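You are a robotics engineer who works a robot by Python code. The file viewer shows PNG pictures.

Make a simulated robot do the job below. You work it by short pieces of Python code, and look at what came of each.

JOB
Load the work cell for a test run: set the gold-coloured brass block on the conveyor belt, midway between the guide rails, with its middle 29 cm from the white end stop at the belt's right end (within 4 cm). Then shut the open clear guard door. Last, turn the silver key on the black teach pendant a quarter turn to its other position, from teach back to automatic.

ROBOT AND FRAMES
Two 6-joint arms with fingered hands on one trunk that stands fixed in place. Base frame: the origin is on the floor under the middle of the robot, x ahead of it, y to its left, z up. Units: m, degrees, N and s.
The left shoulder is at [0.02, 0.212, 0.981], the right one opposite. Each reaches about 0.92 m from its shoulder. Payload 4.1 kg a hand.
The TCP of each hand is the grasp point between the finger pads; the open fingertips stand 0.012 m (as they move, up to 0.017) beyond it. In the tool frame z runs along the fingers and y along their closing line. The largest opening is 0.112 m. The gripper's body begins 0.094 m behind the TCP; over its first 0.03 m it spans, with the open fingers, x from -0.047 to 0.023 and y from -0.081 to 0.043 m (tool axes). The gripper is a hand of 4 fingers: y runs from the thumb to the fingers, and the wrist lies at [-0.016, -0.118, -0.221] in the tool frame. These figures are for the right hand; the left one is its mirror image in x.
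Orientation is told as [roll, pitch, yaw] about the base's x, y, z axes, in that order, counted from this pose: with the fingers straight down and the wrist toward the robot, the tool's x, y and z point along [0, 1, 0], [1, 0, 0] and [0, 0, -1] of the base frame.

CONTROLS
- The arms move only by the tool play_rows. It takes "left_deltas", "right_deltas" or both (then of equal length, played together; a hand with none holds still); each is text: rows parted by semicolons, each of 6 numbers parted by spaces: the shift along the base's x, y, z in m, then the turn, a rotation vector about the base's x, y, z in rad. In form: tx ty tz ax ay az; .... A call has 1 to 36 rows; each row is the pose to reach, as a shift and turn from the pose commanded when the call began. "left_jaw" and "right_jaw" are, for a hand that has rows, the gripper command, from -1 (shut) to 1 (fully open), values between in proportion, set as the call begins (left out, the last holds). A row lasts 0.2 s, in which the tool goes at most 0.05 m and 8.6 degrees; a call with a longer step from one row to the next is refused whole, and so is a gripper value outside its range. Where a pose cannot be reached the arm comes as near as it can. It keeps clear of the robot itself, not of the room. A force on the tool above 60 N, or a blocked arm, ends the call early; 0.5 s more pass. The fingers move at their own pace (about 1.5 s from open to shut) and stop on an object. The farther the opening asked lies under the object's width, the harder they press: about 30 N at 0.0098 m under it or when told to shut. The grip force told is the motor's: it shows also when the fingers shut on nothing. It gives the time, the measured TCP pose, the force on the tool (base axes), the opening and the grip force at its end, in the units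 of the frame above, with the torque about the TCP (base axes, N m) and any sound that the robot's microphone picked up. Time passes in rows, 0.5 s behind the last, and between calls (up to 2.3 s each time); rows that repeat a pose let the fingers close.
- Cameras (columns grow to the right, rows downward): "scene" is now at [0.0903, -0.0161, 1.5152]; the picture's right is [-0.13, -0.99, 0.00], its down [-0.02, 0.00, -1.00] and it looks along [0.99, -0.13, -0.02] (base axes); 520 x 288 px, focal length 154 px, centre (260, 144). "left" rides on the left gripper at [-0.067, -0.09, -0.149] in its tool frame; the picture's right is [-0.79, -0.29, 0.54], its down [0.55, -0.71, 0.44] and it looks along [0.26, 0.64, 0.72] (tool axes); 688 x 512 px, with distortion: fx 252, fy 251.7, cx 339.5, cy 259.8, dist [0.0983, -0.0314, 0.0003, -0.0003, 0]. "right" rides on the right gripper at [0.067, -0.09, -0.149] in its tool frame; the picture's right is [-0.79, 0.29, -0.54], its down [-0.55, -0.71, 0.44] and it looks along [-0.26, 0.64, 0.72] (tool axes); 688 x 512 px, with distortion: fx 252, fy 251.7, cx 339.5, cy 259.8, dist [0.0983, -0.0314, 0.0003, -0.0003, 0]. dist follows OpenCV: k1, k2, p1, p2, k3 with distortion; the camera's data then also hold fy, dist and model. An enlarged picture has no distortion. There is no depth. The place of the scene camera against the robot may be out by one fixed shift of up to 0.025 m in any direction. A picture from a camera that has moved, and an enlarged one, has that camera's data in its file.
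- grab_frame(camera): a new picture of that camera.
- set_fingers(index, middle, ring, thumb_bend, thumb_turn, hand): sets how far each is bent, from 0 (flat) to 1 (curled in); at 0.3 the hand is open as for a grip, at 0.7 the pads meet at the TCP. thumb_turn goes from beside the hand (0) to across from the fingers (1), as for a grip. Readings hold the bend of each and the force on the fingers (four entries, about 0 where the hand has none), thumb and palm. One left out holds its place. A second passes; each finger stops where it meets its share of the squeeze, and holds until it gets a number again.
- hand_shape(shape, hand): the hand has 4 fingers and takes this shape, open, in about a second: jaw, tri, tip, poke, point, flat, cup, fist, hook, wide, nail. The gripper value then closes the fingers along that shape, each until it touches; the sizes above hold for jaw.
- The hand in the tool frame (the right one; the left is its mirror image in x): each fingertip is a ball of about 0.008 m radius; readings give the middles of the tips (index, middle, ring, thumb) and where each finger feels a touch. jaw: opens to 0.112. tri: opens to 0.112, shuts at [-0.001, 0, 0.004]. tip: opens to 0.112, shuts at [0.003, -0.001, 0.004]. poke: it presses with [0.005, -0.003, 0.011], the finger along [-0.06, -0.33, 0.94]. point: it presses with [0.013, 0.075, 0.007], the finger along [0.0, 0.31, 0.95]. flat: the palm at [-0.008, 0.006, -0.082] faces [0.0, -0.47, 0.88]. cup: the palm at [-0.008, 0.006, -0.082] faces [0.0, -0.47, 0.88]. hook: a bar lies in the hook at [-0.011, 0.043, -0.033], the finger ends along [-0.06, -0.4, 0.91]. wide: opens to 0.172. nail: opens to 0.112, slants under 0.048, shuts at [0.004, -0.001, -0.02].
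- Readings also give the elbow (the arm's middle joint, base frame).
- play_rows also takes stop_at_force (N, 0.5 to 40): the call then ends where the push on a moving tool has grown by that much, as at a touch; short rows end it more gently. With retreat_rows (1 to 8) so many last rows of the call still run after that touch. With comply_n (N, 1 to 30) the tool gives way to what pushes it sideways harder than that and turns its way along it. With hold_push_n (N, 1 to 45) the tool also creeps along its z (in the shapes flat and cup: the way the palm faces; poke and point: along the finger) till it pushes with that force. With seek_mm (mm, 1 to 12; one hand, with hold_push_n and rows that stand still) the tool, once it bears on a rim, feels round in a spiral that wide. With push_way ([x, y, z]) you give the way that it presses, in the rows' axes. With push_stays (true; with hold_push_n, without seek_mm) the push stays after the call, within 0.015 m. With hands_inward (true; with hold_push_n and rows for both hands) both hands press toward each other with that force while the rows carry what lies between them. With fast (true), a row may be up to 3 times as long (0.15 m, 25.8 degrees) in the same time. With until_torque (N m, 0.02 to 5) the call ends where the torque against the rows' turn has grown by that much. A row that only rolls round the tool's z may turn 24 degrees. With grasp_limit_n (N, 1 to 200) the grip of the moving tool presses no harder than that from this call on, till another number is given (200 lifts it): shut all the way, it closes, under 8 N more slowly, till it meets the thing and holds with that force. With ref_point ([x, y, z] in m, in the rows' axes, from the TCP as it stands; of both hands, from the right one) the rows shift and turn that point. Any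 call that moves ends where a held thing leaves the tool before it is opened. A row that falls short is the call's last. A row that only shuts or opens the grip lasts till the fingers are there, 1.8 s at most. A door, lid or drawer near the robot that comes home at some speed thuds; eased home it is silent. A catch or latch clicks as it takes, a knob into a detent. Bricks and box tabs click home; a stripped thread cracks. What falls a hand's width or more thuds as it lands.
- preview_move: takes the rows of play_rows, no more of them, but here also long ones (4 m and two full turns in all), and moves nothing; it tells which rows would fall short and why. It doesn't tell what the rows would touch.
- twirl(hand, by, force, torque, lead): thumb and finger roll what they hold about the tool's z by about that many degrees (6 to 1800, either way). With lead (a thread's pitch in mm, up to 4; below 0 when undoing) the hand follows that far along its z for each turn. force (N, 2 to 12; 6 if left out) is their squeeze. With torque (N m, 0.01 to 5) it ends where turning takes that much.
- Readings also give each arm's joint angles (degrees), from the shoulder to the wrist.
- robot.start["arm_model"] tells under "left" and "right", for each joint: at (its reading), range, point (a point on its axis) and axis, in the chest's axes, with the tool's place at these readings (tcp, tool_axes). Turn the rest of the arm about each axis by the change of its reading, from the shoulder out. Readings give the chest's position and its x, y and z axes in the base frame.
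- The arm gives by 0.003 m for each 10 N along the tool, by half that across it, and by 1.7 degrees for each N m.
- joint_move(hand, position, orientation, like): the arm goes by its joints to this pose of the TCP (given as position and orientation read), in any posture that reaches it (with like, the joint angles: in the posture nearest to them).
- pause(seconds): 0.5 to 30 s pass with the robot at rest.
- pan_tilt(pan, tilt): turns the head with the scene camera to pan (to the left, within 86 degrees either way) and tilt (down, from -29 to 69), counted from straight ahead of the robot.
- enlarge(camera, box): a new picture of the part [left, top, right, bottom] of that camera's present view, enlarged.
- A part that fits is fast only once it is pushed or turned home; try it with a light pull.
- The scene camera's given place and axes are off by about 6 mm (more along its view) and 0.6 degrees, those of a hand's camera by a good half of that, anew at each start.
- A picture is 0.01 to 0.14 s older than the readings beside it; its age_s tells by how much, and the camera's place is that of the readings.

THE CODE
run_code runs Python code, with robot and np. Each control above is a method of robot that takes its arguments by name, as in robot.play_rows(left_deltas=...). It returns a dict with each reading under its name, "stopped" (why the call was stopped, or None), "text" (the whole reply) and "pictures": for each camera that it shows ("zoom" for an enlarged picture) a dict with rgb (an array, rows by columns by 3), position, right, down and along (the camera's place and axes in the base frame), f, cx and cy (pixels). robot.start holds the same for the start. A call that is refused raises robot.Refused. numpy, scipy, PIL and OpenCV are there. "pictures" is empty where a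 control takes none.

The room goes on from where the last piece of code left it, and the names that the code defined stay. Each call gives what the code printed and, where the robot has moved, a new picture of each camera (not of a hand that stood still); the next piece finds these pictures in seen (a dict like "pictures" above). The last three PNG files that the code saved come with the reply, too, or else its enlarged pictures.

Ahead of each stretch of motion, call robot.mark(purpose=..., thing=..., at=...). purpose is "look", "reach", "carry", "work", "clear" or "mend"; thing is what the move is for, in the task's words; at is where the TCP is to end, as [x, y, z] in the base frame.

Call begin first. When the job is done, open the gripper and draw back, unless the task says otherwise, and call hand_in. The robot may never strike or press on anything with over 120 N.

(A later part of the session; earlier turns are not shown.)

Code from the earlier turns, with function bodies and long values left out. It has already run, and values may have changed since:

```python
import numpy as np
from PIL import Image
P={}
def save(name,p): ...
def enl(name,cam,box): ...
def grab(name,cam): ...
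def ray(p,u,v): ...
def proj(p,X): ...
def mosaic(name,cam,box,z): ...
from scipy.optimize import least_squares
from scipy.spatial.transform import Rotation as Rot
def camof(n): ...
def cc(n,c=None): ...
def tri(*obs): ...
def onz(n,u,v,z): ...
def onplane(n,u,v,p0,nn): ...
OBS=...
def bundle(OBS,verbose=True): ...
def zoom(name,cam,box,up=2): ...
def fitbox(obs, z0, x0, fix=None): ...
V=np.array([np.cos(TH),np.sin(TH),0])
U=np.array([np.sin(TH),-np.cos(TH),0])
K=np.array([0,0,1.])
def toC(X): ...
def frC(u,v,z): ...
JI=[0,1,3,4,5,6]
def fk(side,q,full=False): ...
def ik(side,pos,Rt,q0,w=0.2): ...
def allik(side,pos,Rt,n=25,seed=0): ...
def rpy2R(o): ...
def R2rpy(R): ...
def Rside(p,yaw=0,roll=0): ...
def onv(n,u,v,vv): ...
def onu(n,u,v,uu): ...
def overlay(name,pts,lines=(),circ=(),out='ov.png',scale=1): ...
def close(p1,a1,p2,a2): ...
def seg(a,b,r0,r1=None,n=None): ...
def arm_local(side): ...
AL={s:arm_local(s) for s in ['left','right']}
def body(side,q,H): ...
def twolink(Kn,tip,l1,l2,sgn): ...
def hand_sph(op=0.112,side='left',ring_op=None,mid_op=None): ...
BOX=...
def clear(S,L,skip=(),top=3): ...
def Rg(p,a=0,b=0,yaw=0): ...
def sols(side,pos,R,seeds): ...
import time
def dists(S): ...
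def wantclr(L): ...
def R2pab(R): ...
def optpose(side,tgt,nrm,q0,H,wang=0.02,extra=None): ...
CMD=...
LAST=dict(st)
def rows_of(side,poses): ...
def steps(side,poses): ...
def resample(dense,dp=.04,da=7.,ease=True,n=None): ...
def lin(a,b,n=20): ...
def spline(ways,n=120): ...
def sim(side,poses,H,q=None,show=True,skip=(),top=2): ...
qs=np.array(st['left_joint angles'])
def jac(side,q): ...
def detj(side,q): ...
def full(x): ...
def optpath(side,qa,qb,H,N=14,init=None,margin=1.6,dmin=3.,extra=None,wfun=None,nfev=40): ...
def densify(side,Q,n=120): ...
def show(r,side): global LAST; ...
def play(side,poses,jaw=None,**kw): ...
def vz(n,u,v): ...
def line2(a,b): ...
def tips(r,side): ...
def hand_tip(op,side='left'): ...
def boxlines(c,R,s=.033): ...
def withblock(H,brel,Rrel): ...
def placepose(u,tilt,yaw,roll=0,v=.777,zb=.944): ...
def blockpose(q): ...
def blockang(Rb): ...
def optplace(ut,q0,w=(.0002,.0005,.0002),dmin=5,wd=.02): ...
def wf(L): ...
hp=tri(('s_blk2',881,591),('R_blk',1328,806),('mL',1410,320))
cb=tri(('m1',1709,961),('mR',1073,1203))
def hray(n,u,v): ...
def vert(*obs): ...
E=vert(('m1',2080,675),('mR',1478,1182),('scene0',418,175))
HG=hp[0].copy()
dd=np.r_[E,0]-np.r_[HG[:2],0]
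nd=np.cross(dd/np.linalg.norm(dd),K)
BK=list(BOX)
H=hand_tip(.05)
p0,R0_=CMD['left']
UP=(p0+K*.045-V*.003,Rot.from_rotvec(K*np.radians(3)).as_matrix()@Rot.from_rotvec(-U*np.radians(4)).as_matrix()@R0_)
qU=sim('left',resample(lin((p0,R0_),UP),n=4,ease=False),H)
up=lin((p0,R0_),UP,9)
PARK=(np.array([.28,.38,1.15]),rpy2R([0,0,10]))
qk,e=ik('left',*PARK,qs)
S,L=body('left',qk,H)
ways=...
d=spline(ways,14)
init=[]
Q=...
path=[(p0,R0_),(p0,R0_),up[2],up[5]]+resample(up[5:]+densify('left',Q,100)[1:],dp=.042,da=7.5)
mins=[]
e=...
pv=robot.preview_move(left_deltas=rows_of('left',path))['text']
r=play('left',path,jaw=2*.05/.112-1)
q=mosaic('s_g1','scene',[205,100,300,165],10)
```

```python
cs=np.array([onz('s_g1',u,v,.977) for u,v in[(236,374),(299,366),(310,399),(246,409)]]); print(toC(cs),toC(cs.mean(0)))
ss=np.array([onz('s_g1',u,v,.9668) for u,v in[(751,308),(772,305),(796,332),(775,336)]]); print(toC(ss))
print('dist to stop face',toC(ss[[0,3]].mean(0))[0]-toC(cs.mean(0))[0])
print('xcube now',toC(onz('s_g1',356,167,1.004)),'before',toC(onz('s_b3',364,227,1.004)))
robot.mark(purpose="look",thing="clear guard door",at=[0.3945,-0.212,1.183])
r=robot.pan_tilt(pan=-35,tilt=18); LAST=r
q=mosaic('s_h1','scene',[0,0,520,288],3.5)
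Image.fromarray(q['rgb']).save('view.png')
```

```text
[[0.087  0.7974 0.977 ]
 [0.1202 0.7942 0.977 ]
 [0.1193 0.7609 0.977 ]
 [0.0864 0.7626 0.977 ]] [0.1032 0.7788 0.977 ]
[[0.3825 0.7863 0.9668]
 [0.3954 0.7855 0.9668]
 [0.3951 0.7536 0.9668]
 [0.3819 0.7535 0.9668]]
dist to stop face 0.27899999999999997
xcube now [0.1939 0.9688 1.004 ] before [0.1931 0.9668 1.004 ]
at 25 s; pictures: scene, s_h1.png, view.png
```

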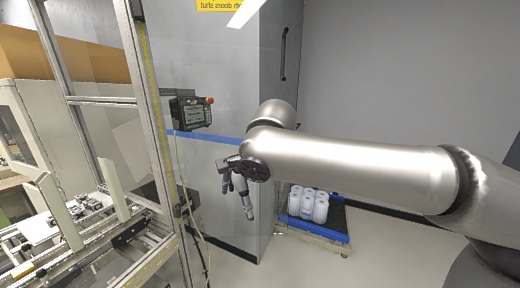

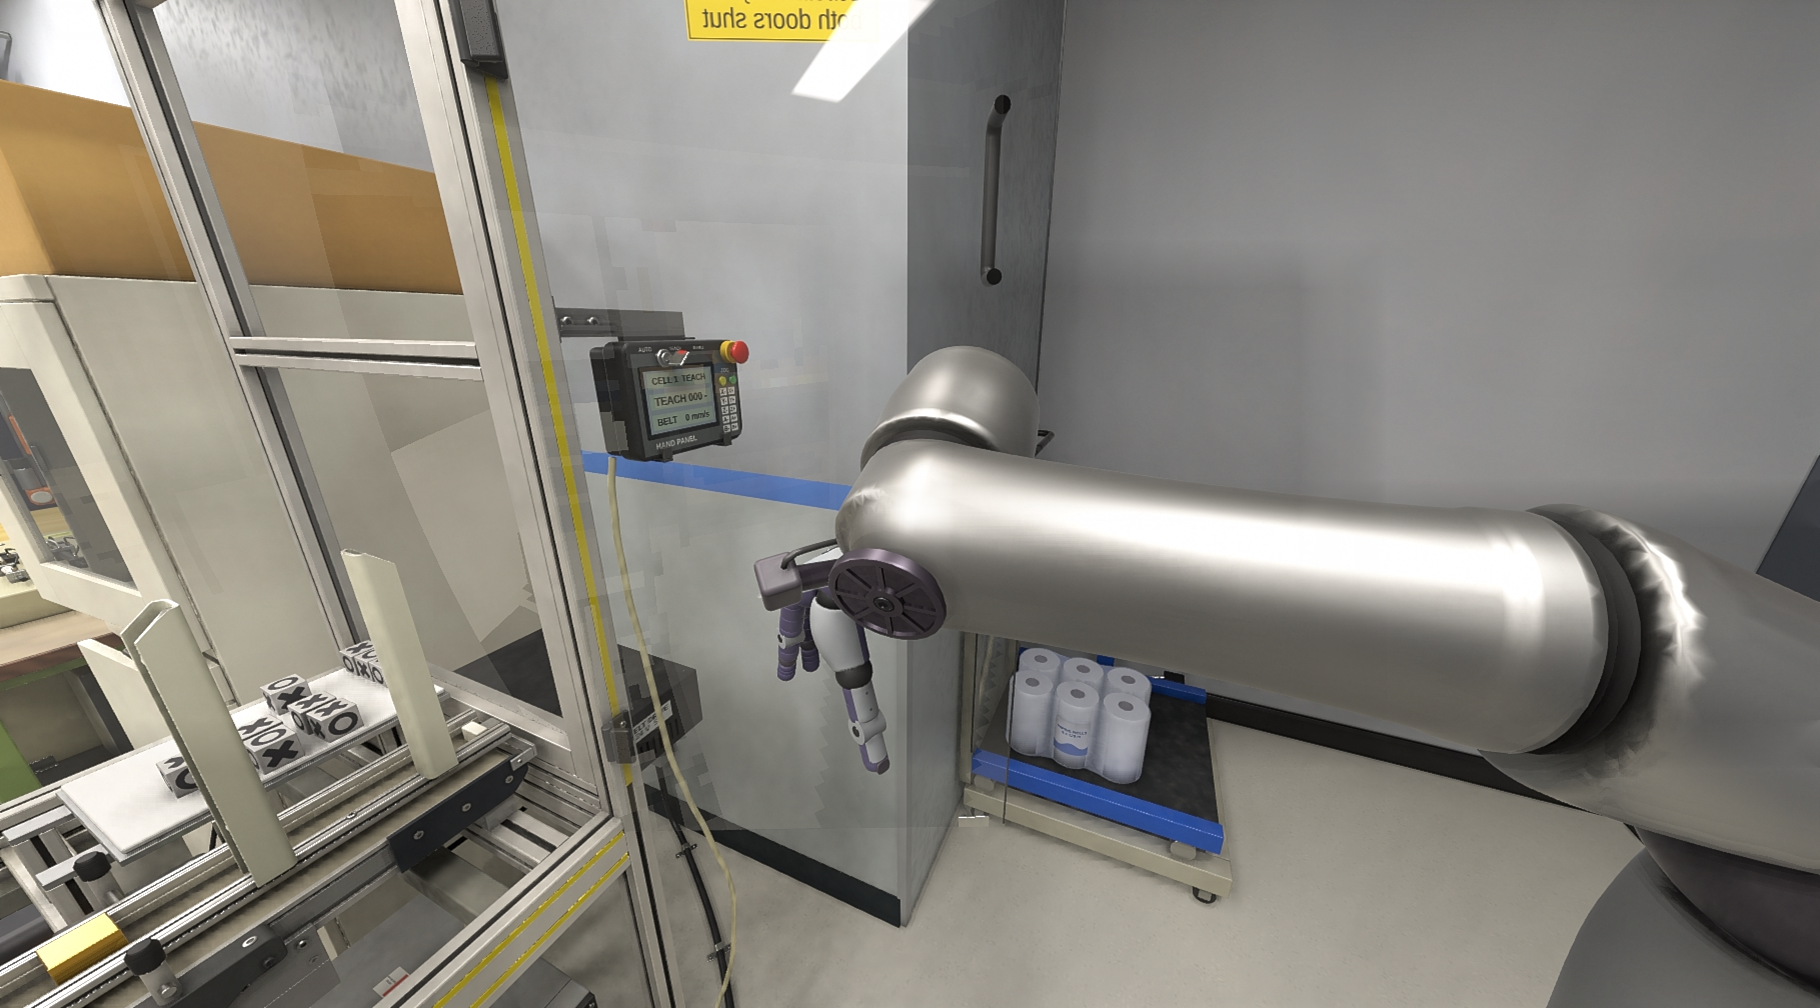

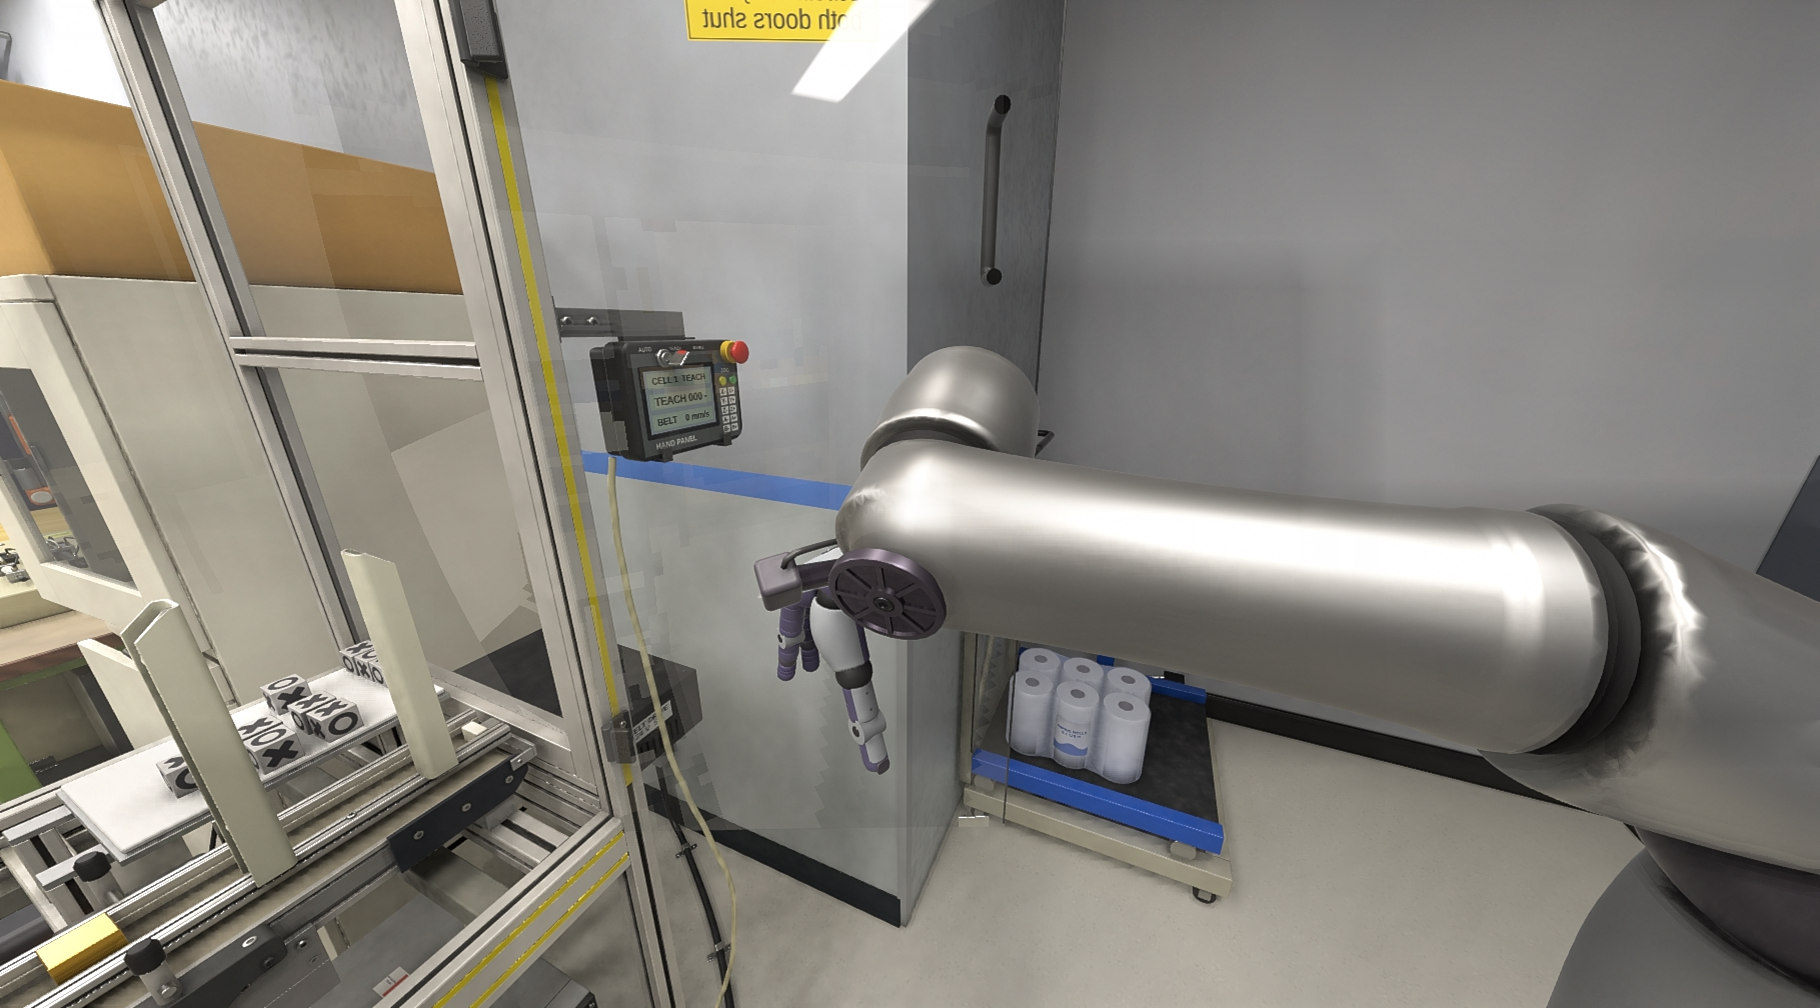

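```python
print('wall corner',onz('s_h1',905,925,0.),'edge',vert(('m1',2080,675),('mR',1478,1182),('s_h1',1046,300)),'handle',tri(('s_h1',994,276),('scene0',396,139)))
HG[2]=0
def dframe(phi):
    f=np.radians(phi); return -U*np.cos(f)-V*np.sin(f),-V*np.cos(f)+U*np.sin(f)
def ddist(S,phi):
    d,n=dframe(phi); C=np.c_[(S[:,:3]-HG)@d,(S[:,:3]-HG)@n,S[:,2]]; o=[]
    for lo,hi in [([0,-.012,.86],[.477,-.006,1.82]),([.415,-.006,1.48],[.445,.055,1.645])]:
        q=np.maximum(np.array(lo)-C,C-np.array(hi)); o.append(np.linalg.norm(np.maximum(q,0),axis=1)+np.minimum(q.max(1),0)-S[:,3])
    return np.minimum(*o),C
def selfd(S):
    z=np.clip(S[:,2],.3,1.15); t=np.linalg.norm(S[:,:3]-np.c_[0*z,0*z,z],axis=1)-.14-S[:,3]
    h=np.linalg.norm(S[:,:3]-[.02,0,1.47],axis=1)-.13-S[:,3]
    return np.minimum(t,h)
HR=hand_sph(0.004,'right'); HR[0][:,2]-=0
LR=body('right',qs,HR)[1]; isarm=np.array([l in('upper','elbow') for l in LR]); isf=np.array([l in('index','middle','ring','thumb') for l in LR])
zt=np.r_[np.full(len(LR)-len(HR[1]),-.3),HR[0][:,2]]
itip=[i for i,l in enumerate(LR) if l=='index'][-1]
Wd=np.where(isf,np.clip((.004-zt)*.25,0,.02)-.0005,.035)
PH=np.linspace(115.3,0,11)
from scipy.sparse import lil_matrix
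def optdoor(init):
    N=len(PH)
    def one(x,k):
        q=full(x); S,_=body('right',q,HR); p,R=fk('right',q); dd,C=ddist(S,PH[k])
        tipd=(C[:,1]+.006-S[:,3])[isf&(zt>-.004)].min()
        rho=C[itip,0]
        r=np.r_[6*tipd,np.linalg.norm(np.maximum(Wd-dd,0))*3,2*max(rho-.435,0),2*max(.33-rho,0),.1*(rho-.41),max(1.02-p[2],0),max(p[2]-1.35,0),
           np.maximum(.04-selfd(S)[~isarm],0).max()*3,.003*max(8-sgR*detj('right',q),0),.003*max(q[3]-135,0),.002*max(abs(q[5])-100,0),
           np.maximum(.03-dists(S)[:,~isf].min(),0)*3]
        return r,np.r_[p,p-.15*R[:,2],np.radians(x)*.08]
    nr,nf=[len(a) for a in one(init[0],0)]
    def res(x):
        o=[one(xx,k) for k,xx in enumerate(x.reshape(N,6))]; F=np.array([a[1] for a in o])
        return np.r_[np.concatenate([a[0] for a in o]),(F[2:]-2*F[1:-1]+F[:-2]).ravel()*.3,np.diff(F,axis=0).ravel()*.08]
    sp=lil_matrix((N*nr+(N-2)*nf+(N-1)*nf,N*6),dtype=int)
    for k in range(N):
        sp[k*nr:(k+1)*nr,k*6:k*6+6]=1
        sp[N*nr+max(k-2,0)*nf:N*nr+min(k+1,N-2)*nf,k*6:k*6+6]=1
        sp[N*nr+(N-2)*nf+max(k-1,0)*nf:N*nr+(N-2)*nf+min(k+1,N-1)*nf,k*6:k*6+6]=1
    s=least_squares(res,np.ravel(init),jac_sparsity=sp,x_scale=10.,max_nfev=60,tr_options={'atol':1e-10,'btol':1e-10,'maxiter':500})
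    return np.array([full(x) for x in s.x.reshape(N,6)]),s.cost
qr=np.array(LAST['right_joint angles']); sgR=np.sign(detj('right',qr)); print(sgR)
def doorrep(Q):
    for ph,q in zip(PH,Q):
        S,_=body('right',q,HR); p,R=fk('right',q); dd,C=ddist(S,ph); j=np.where(~isf,dd,9).argmin(); jf=dd.argmin()
        print(round(ph),q[JI].round(0),p.round(3),R2rpy(R).round(0),'det',round(detj('right',q),1),'rho',C[itip,0].round(3),LR[jf],dd.min().round(4),LR[j],dd[j].round(3),'self',selfd(S)[~isarm].min().round(3),'elb',S[len(AL['right'][0][2])-1,:3].round(2))
init=[]; q=qr
for ph in PH[::-1]:
    d,n=dframe(ph); t=ph/115.3
    q,e=ik('right',HG+d*.41+K*(1.15-.1*t),rpy2R([0,-35,30+55*t]),q); init.append(q[JI])
t0=time.time(); QD,c=optdoor(np.array(init[::-1])); print(c,time.time()-t0); doorrep(QD)
```

```text
wall corner [ 0.8964 -0.6098  0.    ] edge [ 0.4433 -0.4618] handle (array([ 0.4535, -0.4086,  1.4981]), [0.0, 0.0])
1.0
0.007442371633607027 30.564164638519287
115 [  45.   38.   11. -107. -101.  141.] [ 0.469 -0.456  1.329] [ 35. -41.  18.] det 8.8 rho 0.445 thumb -0.0013 palm 0.035 self 0.408 elb [ 0.2  -0.48  1.17]
104 [  41.   17.   31. -130. -106.  147.] [ 0.396 -0.399  1.352] [ 31. -19.  16.] det -4.3 rho 0.442 thumb 0.0003 palm 0.035 self 0.336 elb [ 0.13 -0.42  1.27]
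92 [  40.  -21.   87. -136.  -73.  144.] [ 0.334 -0.334  1.355] [ 32. -21.  -7.] det -11.1 rho 0.446 thumb -0.0009 palm 0.034 self 0.177 elb [-0.06 -0.28  1.34]
81 [  20.  -42.  122. -119.  -40.  126.] [ 0.295 -0.249  1.353] [ 36. -42. -12.] det -4.2 rho 0.44 thumb -0.001 palm 0.035 self 0.12 elb [-0.19 -0.24  1.29]
69 [ -24.  -41.  134. -113.   -4.  110.] [ 0.282 -0.157  1.344] [ 27. -55.   6.] det -1.6 rho 0.427 index 0.0001 palm 0.035 self 0.077 elb [-0.18 -0.4   1.24]
58 [ -48.  -30.  137. -117.   21.  109.] [ 0.297 -0.074  1.328] [ 10. -56.  23.] det 2.6 rho 0.404 index 0.0001 palm 0.036 self 0.04 elb [-0.08 -0.44  1.26]
46 [ -53.  -17.  136. -128.   31.  119.] [0.324 0.003 1.31 ] [  1. -56.  29.] det 7.3 rho 0.386 index 0.0001 palm 0.043 self 0.04 elb [-0.03 -0.39  1.3 ]
35 [ -52.   -5.  131. -141.   34.  128.] [0.356 0.073 1.292] [ -8. -55.  38.] det 11.5 rho 0.377 index 0.0 palm 0.052 self 0.04 elb [ 0.02 -0.34  1.33]
23 [ -52.    7.  123. -145.   36.  131.] [0.392 0.14  1.277] [-10. -54.  42.] det 16.4 rho 0.379 index -0.0 palm 0.059 self 0.06 elb [ 0.07 -0.27  1.35]
12 [ -53.   20.  112. -144.   38.  131.] [0.435 0.204 1.265] [ -9. -54.  39.] det 22.4 rho 0.388 index -0.0 palm 0.064 self 0.066 elb [ 0.12 -0.21  1.34]
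0 [ -54.   33.   98. -140.   42.  131.] [0.486 0.269 1.255] [ -4. -56.  32.] det 28.5 rho 0.408 index 0.0001 palm 0.068 self 0.08 elb [ 0.16 -0.13  1.32]
at 25 s; pictures: none, as the robot has not moved
```

```python
def tryfam(f):
    out=[]; q=qr
    k0=5; order=list(range(k0,len(PH)))+list(range(k0-1,-1,-1)); Qs={}
    for k in order:
        ph=PH[k]; d,n=dframe(ph); rho,h,o=f(ph/115.3)
        R=rpy2R(o) if len(o)==3 and np.ndim(o)==1 else o
        q0=qr if k==k0 else Qs[k-1 if k>k0 else k+1]
        q,e=ik('right',HG+d*rho+K*h+n*.004,R,q0); Qs[k]=q
        if e>1e-3: print('miss',round(ph),round(e,3))
    return np.array([Qs[k] for k in range(len(PH))])
Q1=tryfam(lambda t:(.40+.035*t,1.12-.1*t*t,[0,-20,30+55*t])); doorrep(Q1)
print()
Q2=tryfam(lambda t:(.40+.035*t,1.12,[45*t,-25+15*t,25+15*t])); doorrep(Q2)
```

```text
miss 115 0.005
115 [  30.   41.   33.   38.  115. -101.] [ 0.471 -0.431  1.019] [ -1. -20.  84.] det 18.5 rho 0.428 index -0.0146 palm -0.011 self 0.4 elb [ 0.26 -0.43  1.18]
104 [  28.   20.   70.   37.   98. -107.] [ 0.407 -0.376  1.039] [ -0. -20.  79.] det 33.3 rho 0.426 index -0.0137 palm -0.005 self 0.348 elb [ 0.16 -0.4   1.27]
92 [  23.    5.   94.   38.   84. -105.] [ 0.353 -0.308  1.056] [ -0. -20.  74.] det 29.3 rho 0.424 index -0.0135 palm -0.004 self 0.282 elb [ 0.08 -0.36  1.32]
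81 [ 12.  -8. 110.  40.  69. -96.] [ 0.315 -0.231  1.071] [ -0. -20.  68.] det 20.1 rho 0.422 index -0.0132 palm -0.002 self 0.217 elb [ 0.   -0.34  1.33]
69 [-11. -17. 122.  35.  49. -74.] [ 0.294 -0.149  1.084] [ -0. -20.  63.] det 11.2 rho 0.42 index -0.0134 palm -0.0 self 0.142 elb [-0.05 -0.35  1.32]
58 [-41. -17. 133.   8.  24. -28.] [ 0.289 -0.065  1.095] [ -0. -20.  58.] det 5.5 rho 0.418 index -0.0138 palm 0.001 self 0.062 elb [-0.04 -0.39  1.31]
46 [-52.  -9. 142. -54.  10.  44.] [0.301 0.018 1.104] [  0. -20.  52.] det 2.9 rho 0.416 index -0.014 palm 0.002 self 0.02 elb [ 0.01 -0.36  1.33]
35 [-52.   3. 135. -95.  13.  88.] [0.329 0.096 1.111] [  0. -20.  47.] det 5.0 rho 0.414 index -0.0133 palm 0.004 self 0.031 elb [ 0.06 -0.3   1.34]
23 [-56.  16. 122. -92.  20.  91.] [0.372 0.166 1.116] [  0. -20.  41.] det 10.7 rho 0.411 middle -0.0132 palm 0.005 self 0.046 elb [ 0.1  -0.22  1.35]
12 [-58.  29. 106. -82.  26.  85.] [0.427 0.226 1.119] [  0. -20.  36.] det 16.2 rho 0.409 index -0.0133 palm 0.006 self 0.056 elb [ 0.13 -0.15  1.33]
0 [-57.  42.  85. -70.  32.  73.] [0.493 0.273 1.12 ] [  0. -20.  30.] det 20.0 rho 0.407 index -0.0136 palm 0.006 self 0.083 elb [ 0.17 -0.08  1.3 ]

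miss 115 0.029
115 [ 32.  39.  24.  50. 115. -37.] [ 0.465 -0.419  1.112] [ 43. -12.  34.] det 12.7 rho 0.416 thumb -0.0133 palm 0.035 self 0.398 elb [ 0.24 -0.44  1.18]
104 [ 30.  22.  56.  44. 105. -50.] [ 0.407 -0.376  1.12 ] [ 40. -12.  38.] det 27.6 rho 0.421 index -0.0052 palm 0.049 self 0.36 elb [ 0.17 -0.41  1.26]
92 [ 25.   5.  85.  42.  89. -57.] [ 0.353 -0.308  1.12 ] [ 36. -13.  37.] det 28.9 rho 0.419 index -0.007 palm 0.043 self 0.284 elb [ 0.08 -0.37  1.32]
81 [ 14.  -9. 104.  41.  72. -55.] [ 0.315 -0.231  1.12 ] [ 31. -15.  35.] det 20.7 rho 0.417 index -0.0085 palm 0.036 self 0.218 elb [ 0.   -0.34  1.33]
69 [ -9. -18. 119.  34.  50. -40.] [ 0.294 -0.149  1.12 ] [ 27. -16.  34.] det 11.4 rho 0.415 index -0.0096 palm 0.029 self 0.157 elb [-0.06 -0.35  1.32]
58 [-41. -20. 133.   2.  24.   5.] [ 0.289 -0.065  1.12 ] [ 23. -18.  33.] det 5.3 rho 0.414 index -0.0105 palm 0.022 self 0.08 elb [-0.05 -0.39  1.3 ]
46 [-49. -11. 143. -68.  10.  78.] [0.301 0.018 1.12 ] [ 18. -19.  31.] det 2.8 rho 0.412 index -0.013 palm 0.017 self 0.036 elb [-0.   -0.37  1.32]
35 [ -51.    2.  137. -103.   16.  113.] [0.329 0.096 1.12 ] [ 13. -20.  30.] det 6.2 rho 0.411 index -0.0127 palm 0.014 self 0.031 elb [ 0.05 -0.3   1.34]
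23 [ -56.   16.  125. -102.   24.  113.] [0.372 0.166 1.12 ] [  9. -22.  28.] det 12.8 rho 0.409 index -0.0131 palm 0.012 self 0.04 elb [ 0.1  -0.23  1.35]
12 [-58.  29. 110. -95.  30. 106.] [0.427 0.226 1.12 ] [  5. -23.  27.] det 19.3 rho 0.408 index -0.013 palm 0.012 self 0.057 elb [ 0.13 -0.15  1.33]
0 [-57.  41.  91. -87.  35.  93.] [0.493 0.273 1.12 ] [  0. -25.  25.] det 23.3 rho 0.406 index -0.0131 palm 0.014 self 0.077 elb [ 0.17 -0.08  1.3 ]
at 25 s; pictures: none, as the robot has not moved
```

```python
Q3=tryfam(lambda t:(.37+.065*t*t,1.08-.05*t,[20*t,-5-10*t,25+40*t]))
for Qi in [Q2,Q3]:
    t0=time.time(); QD,c=optdoor(Qi[:,JI]); print(c,time.time()-t0); doorrep(QD)
    P.setdefault('_doors',[]).append(QD)
```

```text
miss 115 0.01
0.0006351304813295331 27.312661170959473
115 [ 31.  38.  42.  39. 101. -64.] [ 0.483 -0.424  1.019] [ 28. -13.  44.] det 25.6 rho 0.411 index 0.0004 palm 0.034 self 0.399 elb [ 0.24 -0.43  1.19]
104 [ 25.  25.  66.  33.  92. -56.] [ 0.429 -0.361  1.036] [35. -3. 41.] det 34.1 rho 0.395 index 0.0 cam 0.035 self 0.354 elb [ 0.19 -0.4   1.26]
92 [ 15.  13.  86.  26.  80. -41.] [ 0.384 -0.295  1.05 ] [37.  7. 35.] det 32.7 rho 0.386 index -0.0 cam 0.038 self 0.297 elb [ 0.13 -0.36  1.3 ]
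81 [  2.   3. 101.  20.  68. -19.] [ 0.35  -0.225  1.062] [37. 15. 26.] det 26.4 rho 0.38 index 0.0 cam 0.039 self 0.229 elb [ 0.08 -0.34  1.33]
69 [-15.  -3. 112.  12.  56.   8.] [ 0.33  -0.15   1.074] [35. 19. 17.] det 20.0 rho 0.377 index 0.0 cam 0.035 self 0.181 elb [ 0.03 -0.34  1.33]
58 [-33.  -5. 120.  -0.  44.  39.] [ 0.324 -0.073  1.085] [35. 19.  8.] det 15.7 rho 0.374 index 0.0 cam 0.036 self 0.141 elb [ 0.03 -0.34  1.33]
46 [-46.  -1. 123. -16.  36.  70.] [0.331 0.003 1.097] [36. 17.  0.] det 13.6 rho 0.374 index 0.0 palm 0.041 self 0.093 elb [ 0.04 -0.32  1.34]
35 [-54.   6. 122. -35.  31. 100.] [0.351 0.076 1.11 ] [39. 15. -6.] det 13.3 rho 0.375 index 0.0 palm 0.042 self 0.059 elb [ 0.06 -0.28  1.35]
23 [-58.  15. 117. -53.  31. 126.] [0.383 0.146 1.125] [ 42.  12. -13.] det 15.2 rho 0.38 index 0.0 palm 0.043 self 0.053 elb [ 0.09 -0.23  1.35]
12 [-59.  26. 109. -71.  33. 147.] [0.426 0.212 1.14 ] [ 47.   8. -20.] det 19.4 rho 0.389 index -0.0 palm 0.047 self 0.044 elb [ 0.12 -0.17  1.34]
0 [-59.  37.  97. -89.  38. 165.] [0.477 0.279 1.157] [ 54.   1. -25.] det 25.1 rho 0.409 index 0.0001 palm 0.053 self 0.069 elb [ 0.15 -0.1   1.31]
0.000752065560654549 29.889121294021606
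115 [ 30.  37.  41.  37. 101. -63.] [ 0.484 -0.423  1.02 ] [ 27. -11.  44.] det 25.2 rho 0.409 index 0.0004 palm 0.034 self 0.396 elb [ 0.24 -0.42  1.19]
104 [ 24.  23.  64.  34.  94. -59.] [ 0.432 -0.36   1.061] [31. -7. 44.] det 32.3 rho 0.392 index 0.0 cam 0.035 self 0.349 elb [ 0.18 -0.39  1.26]
92 [ 15.  10.  80.  30.  85. -48.] [ 0.388 -0.294  1.101] [32. -3. 40.] det 30.6 rho 0.382 index -0.0 cam 0.035 self 0.28 elb [ 0.12 -0.36  1.31]
81 [  1.  -2.  92.  27.  73. -31.] [ 0.356 -0.223  1.139] [32. -1. 33.] det 24.7 rho 0.376 index 0.0 palm 0.041 self 0.215 elb [ 0.05 -0.34  1.33]
69 [-16.  -9. 100.  20.  60.  -9.] [ 0.337 -0.15   1.177] [33. -3. 26.] det 18.8 rho 0.371 index 0.0 palm 0.043 self 0.18 elb [-0.   -0.35  1.33]
58 [-35. -12. 106.   8.  46.  15.] [ 0.333 -0.075  1.216] [37. -7. 21.] det 14.8 rho 0.367 index -0.0 palm 0.046 self 0.125 elb [-0.01 -0.36  1.32]
46 [-48.  -9. 108.  -9.  33.  41.] [ 0.342 -0.001  1.254] [ 40. -12.  16.] det 12.3 rho 0.365 index -0.0 palm 0.051 self 0.067 elb [ 0.01 -0.35  1.33]
35 [-55.  -2. 108. -31.  23.  65.] [0.365 0.069 1.29 ] [ 43. -19.  13.] det 10.0 rho 0.364 index -0.0 palm 0.054 self 0.044 elb [ 0.03 -0.32  1.34]
23 [-55.   7. 104. -56.  16.  85.] [0.399 0.134 1.319] [ 42. -26.  12.] det 8.0 rho 0.367 index 0.0002 palm 0.053 self 0.047 elb [ 0.07 -0.27  1.35]
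12 [-54.  18.  95. -82.  15. 101.] [0.443 0.195 1.338] [ 36. -35.  14.] det 8.7 rho 0.374 index 0.0005 palm 0.053 self 0.052 elb [ 0.11 -0.22  1.34]
0 [ -53.   30.   82. -106.   17.  114.] [0.494 0.253 1.351] [ 27. -46.  17.] det 12.0 rho 0.389 middle 0.0002 palm 0.056 self 0.065 elb [ 0.15 -0.16  1.33]
at 25 s; pictures: none, as the robot has not moved
```

```python
import inspect
_src_one=None
def optdoor2(init):
    N=len(PH)
    def one(x,k):
        q=full(x); S,_=body('right',q,HR); p,R=fk('right',q); dd,C=ddist(S,PH[k])
        tipd=(C[:,1]+.006-S[:,3])[isf&(zt>-.004)].min(); rho=C[itip,0]
        r=np.r_[6*tipd,np.linalg.norm(np.maximum(Wd-dd,0))*3,2*max(rho-.425,0),2*max(.36-rho,0),.1*(rho-.41),max(1.02-p[2],0),max(p[2]-1.2,0),
           np.maximum(.055-selfd(S)[~isarm],0).max()*3,.003*max(12-sgR*detj('right',q),0),.001*max(q[6]-115,0),.002*max(abs(q[5])-100,0),
           np.maximum(.03-dists(S)[:,~isf].min(),0)*3]
        return r,np.r_[p,p-.15*R[:,2],np.radians(x)*.08]
    nr,nf=[len(a) for a in one(init[0],0)]
    def res(x):
        o=[one(xx,k) for k,xx in enumerate(x.reshape(N,6))]; F=np.array([a[1] for a in o])
        return np.r_[np.concatenate([a[0] for a in o]),(F[2:]-2*F[1:-1]+F[:-2]).ravel()*.3,np.diff(F,axis=0).ravel()*.08]
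    sp=lil_matrix((N*nr+(N-2)*nf+(N-1)*nf,N*6),dtype=int)
    for k in range(N):
        sp[k*nr:(k+1)*nr,k*6:k*6+6]=1
        sp[N*nr+max(k-2,0)*nf:N*nr+min(k+1,N-2)*nf,k*6:k*6+6]=1
        sp[N*nr+(N-2)*nf+max(k-1,0)*nf:N*nr+(N-2)*nf+min(k+1,N-1)*nf,k*6:k*6+6]=1
    s=least_squares(res,np.ravel(init),jac_sparsity=sp,x_scale=10.,max_nfev=60,tr_options={'atol':1e-10,'btol':1e-10,'maxiter':500})
    return np.array([full(x) for x in s.x.reshape(N,6)]),s.cost
QD,c=optdoor2(P['_doors'][0][:,JI]); print(c); doorrep(QD)
from scipy.interpolate import CubicSpline
fq=CubicSpline(PH[::-1],QD[::-1],bc_type='natural')
def doorpose(ph):
    if ph<0:
        p,R=doorpose(0); return p+V*np.radians(-ph)*.41,R
    p,R=fk('right',fq(ph)); S=np.c_[HR[0][:,:3]@R.T+p,HR[0][:,3]]; dd,C=ddist(S,ph)
    return p-dframe(ph)[1]*dd.min(),R
d,n=dframe(115.3); pD,RD=doorpose(115.3)
PRED=(pD+n*.018+d*.004,RD)
qpre,e=ik('right',*PRED,QD[0]); print(qpre[JI].round(0),e,detj('right',qpre))
ways=[tuple(CMD['right']),(np.array([.33,-.38,1.12]),rpy2R([5,0,15])),(np.array([.37,-.52,1.06]),rpy2R([15,-3,30])),(np.array([.46,-.51,1.03]),rpy2R([22,-8,40])),PRED]
dd_=spline(ways,14); q=qr; init=[]
for p,R in dd_[1:-1]:
    q,e=ik('right',p,R,q); init.append(q[JI])
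def ex(q,p,R,t):
    S,_=body('right',q,HR); m=.05-.03*t**4
    return [np.linalg.norm(np.maximum(m-ddist(S,115.3)[0],0))*3,.002*max(abs(q[5])-105,0)]
QA,c=optpath('right',qr,qpre,HR,N=12,init=init,margin=1.,dmin=8.,extra=ex)
pathR=resample(densify('right',QA,100),dp=.04,da=7.5)
q=qr
for p,R in pathR:
    q,e=ik('right',p,R,q); S,_=body('right',q,HR); dd,_=ddist(S,115.3); So,_=body('right',q,hand_sph(side='right'))
    print(p.round(3),q[JI].round(0),round(detj('right',q),1),LR[dd.argmin()],dd.min().round(3),ddist(So,115.3)[0].min().round(3))
print(steps('right',pathR).max(0))
print(robot.preview_move(right_deltas=rows_of('right',pathR+[doorpose(a) for a in np.linspace(115,0,16)]))['text'])
```

```text
0.0005888284271769315
115 [ 32.  37.  43.  40. 100. -65.] [ 0.483 -0.426  1.019] [ 28. -14.  43.] det 26.2 rho 0.412 index 0.0006 palm 0.035 self 0.4 elb [ 0.24 -0.43  1.19]
104 [ 25.  26.  65.  32.  93. -52.] [ 0.429 -0.361  1.033] [38. -1. 39.] det 34.2 rho 0.394 index 0.0 fore 0.035 self 0.357 elb [ 0.2  -0.4   1.25]
92 [ 16.  16.  82.  25.  85. -34.] [ 0.384 -0.295  1.046] [43. 13. 34.] det 34.2 rho 0.386 index -0.0 fore 0.041 self 0.309 elb [ 0.15 -0.37  1.29]
81 [  3.   9.  95.  20.  77. -13.] [ 0.35  -0.225  1.057] [44. 24. 28.] det 30.9 rho 0.381 index -0.0 palm 0.056 self 0.25 elb [ 0.12 -0.34  1.32]
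69 [-11.   5. 104.  16.  69.  10.] [ 0.33  -0.15   1.066] [42. 32. 20.] det 27.4 rho 0.378 index 0.0 palm 0.05 self 0.201 elb [ 0.09 -0.33  1.33]
58 [-25.   5. 108.  12.  61.  34.] [ 0.324 -0.073  1.074] [41. 37. 11.] det 25.2 rho 0.375 index 0.0 cam 0.043 self 0.162 elb [ 0.08 -0.31  1.34]
46 [-36.   9. 108.   8.  54.  56.] [0.332 0.003 1.082] [40. 40.  0.] det 24.6 rho 0.374 index 0.0 cam 0.039 self 0.127 elb [ 0.1  -0.29  1.34]
35 [-44.  15. 104.   4.  49.  76.] [0.355 0.075 1.092] [41. 43. -9.] det 25.2 rho 0.373 index 0.0 cam 0.038 self 0.098 elb [ 0.12 -0.25  1.34]
23 [-48.  23.  96.   1.  46.  94.] [0.389 0.143 1.103] [ 44.  46. -18.] det 26.7 rho 0.374 index 0.0 palm 0.039 self 0.082 elb [ 0.14 -0.2   1.34]
12 [-50.  32.  84.  -1.  45. 108.] [0.433 0.207 1.116] [ 48.  51. -25.] det 28.2 rho 0.381 index -0.0 palm 0.038 self 0.085 elb [ 0.17 -0.15  1.32]
0 [-51.  42.  69.  -2.  45. 121.] [0.485 0.268 1.132] [ 55.  57. -30.] det 27.3 rho 0.396 index 0.0003 palm 0.037 self 0.108 elb [ 0.19 -0.1   1.29]
[ 32.  42.  31.  41. 105. -61.] 2.377728928948214e-09 19.17844961069127
[ 0.389 -0.231  1.179] [-33.  -8. 106. -38.  63.  37.] 20.5 ring 0.109 0.084
[ 0.377 -0.266  1.173] [-28. -11. 107. -33.  61.  26.] 18.8 ring 0.099 0.076
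[ 0.366 -0.301  1.166] [-21. -14. 106. -28.  60.  16.] 17.4 ring 0.088 0.066
[ 0.356 -0.337  1.158] [-13. -15. 105. -24.  59.   6.] 16.5 ring 0.077 0.055
[ 0.348 -0.373  1.151] [ -5. -15. 103. -18.  59.  -5.] 16.0 ring 0.064 0.042
[ 0.343 -0.409  1.142] [  4. -14. 100. -13.  58. -16.] 16.1 ring 0.05 0.027
[ 0.341 -0.446  1.132] [ 13. -12.  96.  -6.  59. -27.] 17.0 ring 0.048 0.021
[ 0.346 -0.481  1.121] [ 21.  -7.  90.   0.  61. -39.] 18.8 index 0.05 0.023
[ 0.36  -0.513  1.107] [ 28.  -1.  82.   7.  65. -51.] 21.6 index 0.047 0.024
[ 0.384 -0.534  1.09 ] [ 32.   7.  71.  13.  71. -61.] 24.5 index 0.047 0.029
[ 0.411 -0.539  1.074] [ 34.  15.  61.  18.  78. -66.] 25.8 index 0.044 0.033
[ 0.437 -0.531  1.059] [ 34.  22.  52.  22.  85. -69.] 25.3 index 0.039 0.037
[ 0.459 -0.513  1.046] [ 34.  29.  44.  26.  92. -69.] 23.5 index 0.035 0.041
[ 0.474 -0.49   1.035] [ 33.  34.  38.  31.  97. -67.] 21.6 index 0.03 0.04
[ 0.486 -0.465  1.026] [ 33.  38.  34.  36. 102. -64.] 20.2 index 0.025 0.034
[ 0.492 -0.447  1.021] [ 32.  41.  32.  39. 104. -62.] 19.5 index 0.021 0.017
[ 0.495 -0.438  1.019] [ 32.  42.  31.  41. 105. -61.] 19.2 index 0.018 0.01
[0.0377 7.0592]
every row is in reach
right fingertips at the last pose, as now bent (base frame): [[0.526, 0.257, 1.083], [0.506, 0.253, 1.072], [0.486, 0.245, 1.063], [0.455, 0.287, 1.185]]
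at 25 s; pictures: scene
```

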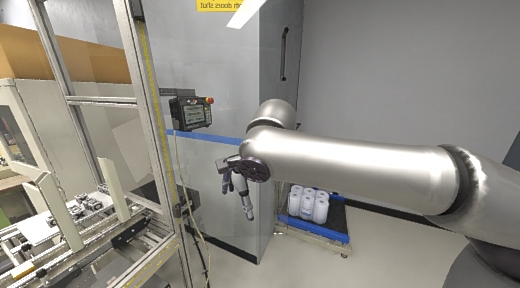

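```python
def optdoor3(init):
    N=len(PH)
    def one(x,k):
        q=full(x); S,_=body('right',q,HR); p,R=fk('right',q); dd,C=ddist(S,PH[k]); n=dframe(PH[k])[1]
        tipd=(C[:,1]+.006-S[:,3])[isf&(zt>-.004)].min(); rho=C[itip,0]
        r=np.r_[6*tipd,np.linalg.norm(np.maximum(Wd-dd,0))*3,2*max(rho-.425,0),2*max(.36-rho,0),.1*(rho-.41),max(1.02-p[2],0),max(p[2]-1.18,0),
           np.maximum(.05-selfd(S)[~isarm],0).max()*3,.003*max(10-sgR*detj('right',q),0),.001*max(q[6]-140,0),.002*max(abs(q[5])-100,0),
           np.maximum(.03-dists(S)[:,~isf].min(),0)*3,.3*(k==N-1)*max(.75+R[:,2]@n,0)]
        return r,np.r_[p,p-.15*R[:,2],np.radians(x)*.07]
    nr,nf=[len(a) for a in one(init[0],0)]
    def res(x):
        o=[one(xx,k) for k,xx in enumerate(x.reshape(N,6))]; F=np.array([a[1] for a in o])
        return np.r_[np.concatenate([a[0] for a in o]),(F[2:]-2*F[1:-1]+F[:-2]).ravel()*.3,np.diff(F,axis=0).ravel()*.08]
    sp=lil_matrix((N*nr+(N-2)*nf+(N-1)*nf,N*6),dtype=int)
    for k in range(N):
        sp[k*nr:(k+1)*nr,k*6:k*6+6]=1
        sp[N*nr+max(k-2,0)*nf:N*nr+min(k+1,N-2)*nf,k*6:k*6+6]=1
        sp[N*nr+(N-2)*nf+max(k-1,0)*nf:N*nr+(N-2)*nf+min(k+1,N-1)*nf,k*6:k*6+6]=1
    s=least_squares(res,np.ravel(init),jac_sparsity=sp,x_scale=10.,max_nfev=70,tr_options={'atol':1e-10,'btol':1e-10,'maxiter':500})
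    return np.array([full(x) for x in s.x.reshape(N,6)]),s.cost
QD3,c=optdoor3(P['_doors'][0][:,JI]); print(c); doorrep(QD3); print((np.array([U,V,K])@fk('right',QD3[-1])[1]).round(2))
```

```text
0.0007095194949279881
115 [ 31.  38.  42.  40. 101. -65.] [ 0.485 -0.422  1.019] [ 28. -15.  44.] det 26.0 rho 0.408 index 0.0004 palm 0.034 self 0.4 elb [ 0.24 -0.43  1.19]
104 [ 25.  25.  66.  33.  92. -54.] [ 0.431 -0.359  1.037] [37. -3. 39.] det 34.1 rho 0.392 index 0.0 fore 0.035 self 0.355 elb [ 0.19 -0.4   1.26]
92 [ 15.  14.  84.  26.  82. -37.] [ 0.386 -0.294  1.053] [40. 10. 33.] det 33.1 rho 0.383 index -0.0 fore 0.04 self 0.301 elb [ 0.14 -0.36  1.3 ]
81 [  2.   5.  98.  19.  72. -14.] [ 0.352 -0.224  1.068] [40. 19. 25.] det 28.1 rho 0.379 index -0.0 cam 0.045 self 0.233 elb [ 0.09 -0.34  1.33]
69 [-15.  -1. 108.  12.  61.  13.] [ 0.332 -0.149  1.081] [38. 24. 15.] det 22.8 rho 0.375 index 0.0 cam 0.04 self 0.184 elb [ 0.05 -0.33  1.33]
58 [-31.  -2. 114.   2.  51.  42.] [ 0.327 -0.073  1.094] [36. 25.  5.] det 18.9 rho 0.37 index 0.0 cam 0.037 self 0.143 elb [ 0.04 -0.33  1.34]
46 [-45.   1. 118. -12.  41.  71.] [0.338 0.002 1.108] [37. 22. -3.] det 16.7 rho 0.366 index 0.0 cam 0.041 self 0.099 elb [ 0.05 -0.31  1.34]
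35 [-54.   7. 118. -33.  35. 100.] [0.363 0.071 1.124] [ 39.  16. -10.] det 15.6 rho 0.362 index -0.0 palm 0.044 self 0.07 elb [ 0.07 -0.28  1.35]
23 [-57.  15. 116. -58.  34. 125.] [0.399 0.135 1.14 ] [ 40.   6. -14.] det 17.0 rho 0.36 index 0.0 palm 0.044 self 0.053 elb [ 0.09 -0.23  1.35]
12 [-58.  25. 111. -87.  39. 143.] [0.447 0.189 1.157] [ 39. -11. -15.] det 23.1 rho 0.36 index 0.0004 palm 0.047 self 0.049 elb [ 0.12 -0.17  1.34]
0 [ -57.   36.  102. -116.   52.  147.] [0.501 0.24  1.181] [ 31. -38. -11.] det 33.0 rho 0.369 index 0.0 palm 0.059 self 0.071 elb [ 0.16 -0.11  1.31]
[[-0.84  0.54 -0.02]
 [ 0.35  0.57  0.74]
 [ 0.41  0.62 -0.67]]
at 25 s; pictures: none, as the robot has not moved
```

```python
QD=QD3; fq=CubicSpline(PH[::-1],QD[::-1],bc_type='natural')
d,n=dframe(115.3); pD,RD=doorpose(115.3)
PRED=(pD+n*.018+d*.006,RD)
qpre,e=ik('right',*PRED,QD[0])
QA,c=optpath('right',qr,qpre,HR,N=12,init=QA[1:-1][:,JI],margin=1.,dmin=8.,extra=ex,nfev=20)
pathR=resample(densify('right',QA,100),dp=.04,da=7.5)
q=qr; mins=[]
for p,R in pathR:
    q,e=ik('right',p,R,q); mins.append(ddist(body('right',q,HR)[0],115.3)[0].min().round(3))
print(mins,steps('right',pathR).max(0))
pv=robot.preview_move(right_deltas=rows_of('right',pathR+[doorpose(a) for a in np.linspace(115,-2,18)]))['text']; print(pv)
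assert 'every row is in reach' in pv and min(mins)>.014
robot.mark(purpose="reach",thing="clear guard door",at=PRED[0].round(3).tolist())
r=play('right',pathR,jaw=2*.004/.112-1)
```

```text
[np.float64(0.109), np.float64(0.099), np.float64(0.088), np.float64(0.077), np.float64(0.064), np.float64(0.051), np.float64(0.049), np.float64(0.05), np.float64(0.047), np.float64(0.047), np.float64(0.043), np.float64(0.04), np.float64(0.037), np.float64(0.032), np.float64(0.029), np.float64(0.024), np.float64(0.021), np.float64(0.018)] [0.0374 7.0102]
every row is in reach
right fingertips at the last pose, as now bent (base frame): [[0.563, 0.25, 1.222], [0.567, 0.229, 1.213], [0.568, 0.207, 1.206], [0.465, 0.259, 1.14]]
stopped: None t 28.9
  position [0.4967, -0.4353, 1.0179]
  orientation [28.0, -14.4, 43.7]
  force [0.0, -0.2, -0.5]
  wrist_torque [0.01, 0.01, 0.02]
  opening 0.004
  gripper_force 0.0
  finger forces [0.1, 0.0, 0.0, 0.0, 0.0, 0.0]
  fingertips [[0.0069, 0.0088, 0.0042], [-0.0103, 0.0101, 0.0042], [-0.0295, 0.0113, 0.0009], [0.0002, -0.0105, 0.0029]]
  bend [0.69, 0.69, 0.68, 0.69, 1.0]
  joint angles [31.8, 42.4, 0.0, 31.6, 41.0, 105.3, -61.4]
  cell [0.6314 0.1939 1.0179] []
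  err [ 0.0001  0.001  -0.0013] 0.45
  TEXT ["right joints allow a turn about the tool's z of: [160.0, 0.0]"]
at 29 s; pictures: scene, right
```

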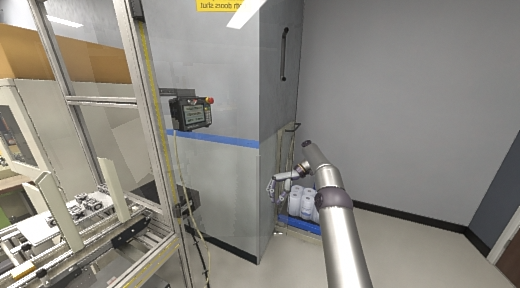

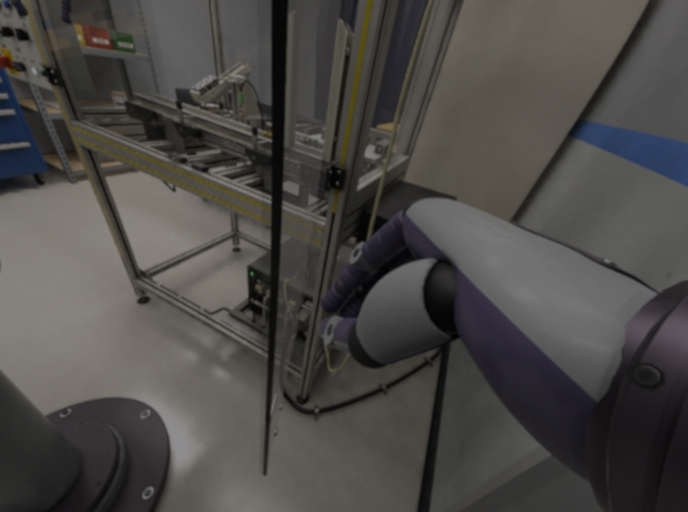

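```python
w=np.array([1.6,1.3,1.2,1.6,2.4,3.3]+[4.4]*15+[4.0,3.7,3.4,3.1,2.8,2.5,2.2,1.9,1.6,1.2,.8])
phs=117.8-np.cumsum(w); print(phs)
def dp_(ph):
    if ph>115.3:
        t=(ph-115.3)/2.5; return (pD+(PRED[0]-pD)*t,RD)
    return doorpose(ph)
path=[dp_(a) for a in phs]; print(steps('right',path).max(0))
robot.mark(purpose="work",thing="clear guard door",at=doorpose(0)[0].round(3).tolist())
r=play('right',path)
```

```text
[116.2 114.9 113.7 112.1 109.7 106.4 102.   97.6  93.2  88.8  84.4  80.   75.6  71.2  66.8  62.4  58.   53.6  49.2  44.8  40.4  36.4  32.7  29.3  26.2  23.4
  20.9  18.7  16.8  15.2  14.   13.2]
[0.0312 5.6428]
stopped: None t 35.7
  position [0.4385, 0.184, 1.1557]
  orientation [39.0, -7.3, -15.6]
  force [-0.4, 0.2, 0.9]
  wrist_torque [0.03, 0.0, 0.01]
  opening 0.0052
  gripper_force 0.1
  finger forces [0.0, 0.1, 0.1, 0.0, 0.0, 0.0]
  fingertips [[0.0069, 0.0095, 0.0039], [-0.0103, 0.0101, 0.0042], [-0.0295, 0.0113, 0.0009], [0.0002, -0.0105, 0.0029]]
  bend [0.69, 0.69, 0.68, 0.68, 1.0]
  joint angles [-58.1, 23.2, 0.0, 111.0, -81.8, 38.3, 140.4]
  cell [0.0739 0.4698 1.1557] []
  err [-0.0006  0.0017  0.0014] 0.35
  TEXT ["right joints allow a turn about the tool's z of: [90.0, -30.0]"]
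at 36 s; pictures: scene, right
```

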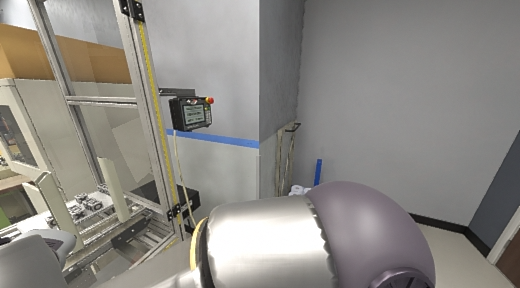

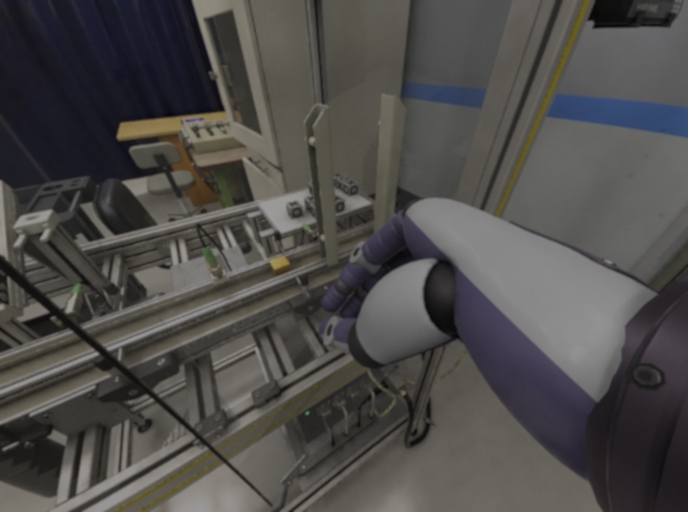

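```python
grab('R_i1','right')
X=onz('R_i1',273,505,.862); print(toC(X),np.linalg.norm((X-HG)[:2]))
def doorang(n,u,v):
    o,dr=hray(n,u,v); dr=dr/np.linalg.norm(dr); f=o-HG[:2]; b=f@dr; disc=b*b-(f@f-.477**2)
    out=[]
    for s in(-1,1):
        t=-b+s*np.sqrt(disc)
        if t>0:
            e=np.r_[f+t*dr,0]; out.append(round(np.degrees(np.arctan2(e@-V,e@-U))+1.1,1))
    return out
print(doorang('R_i1',273,505),doorang('R_i1',10,270))
p=grab('L_i1','left'); Image.fromarray(p['rgb']).resize((1376,1024),Image.LANCZOS).save('view.png')
```

```text
[-0.0324  0.4694  0.862 ] 0.46951381236338513
[np.float64(10.2)] [np.float64(10.9)]
at 36 s; pictures: view.png
```

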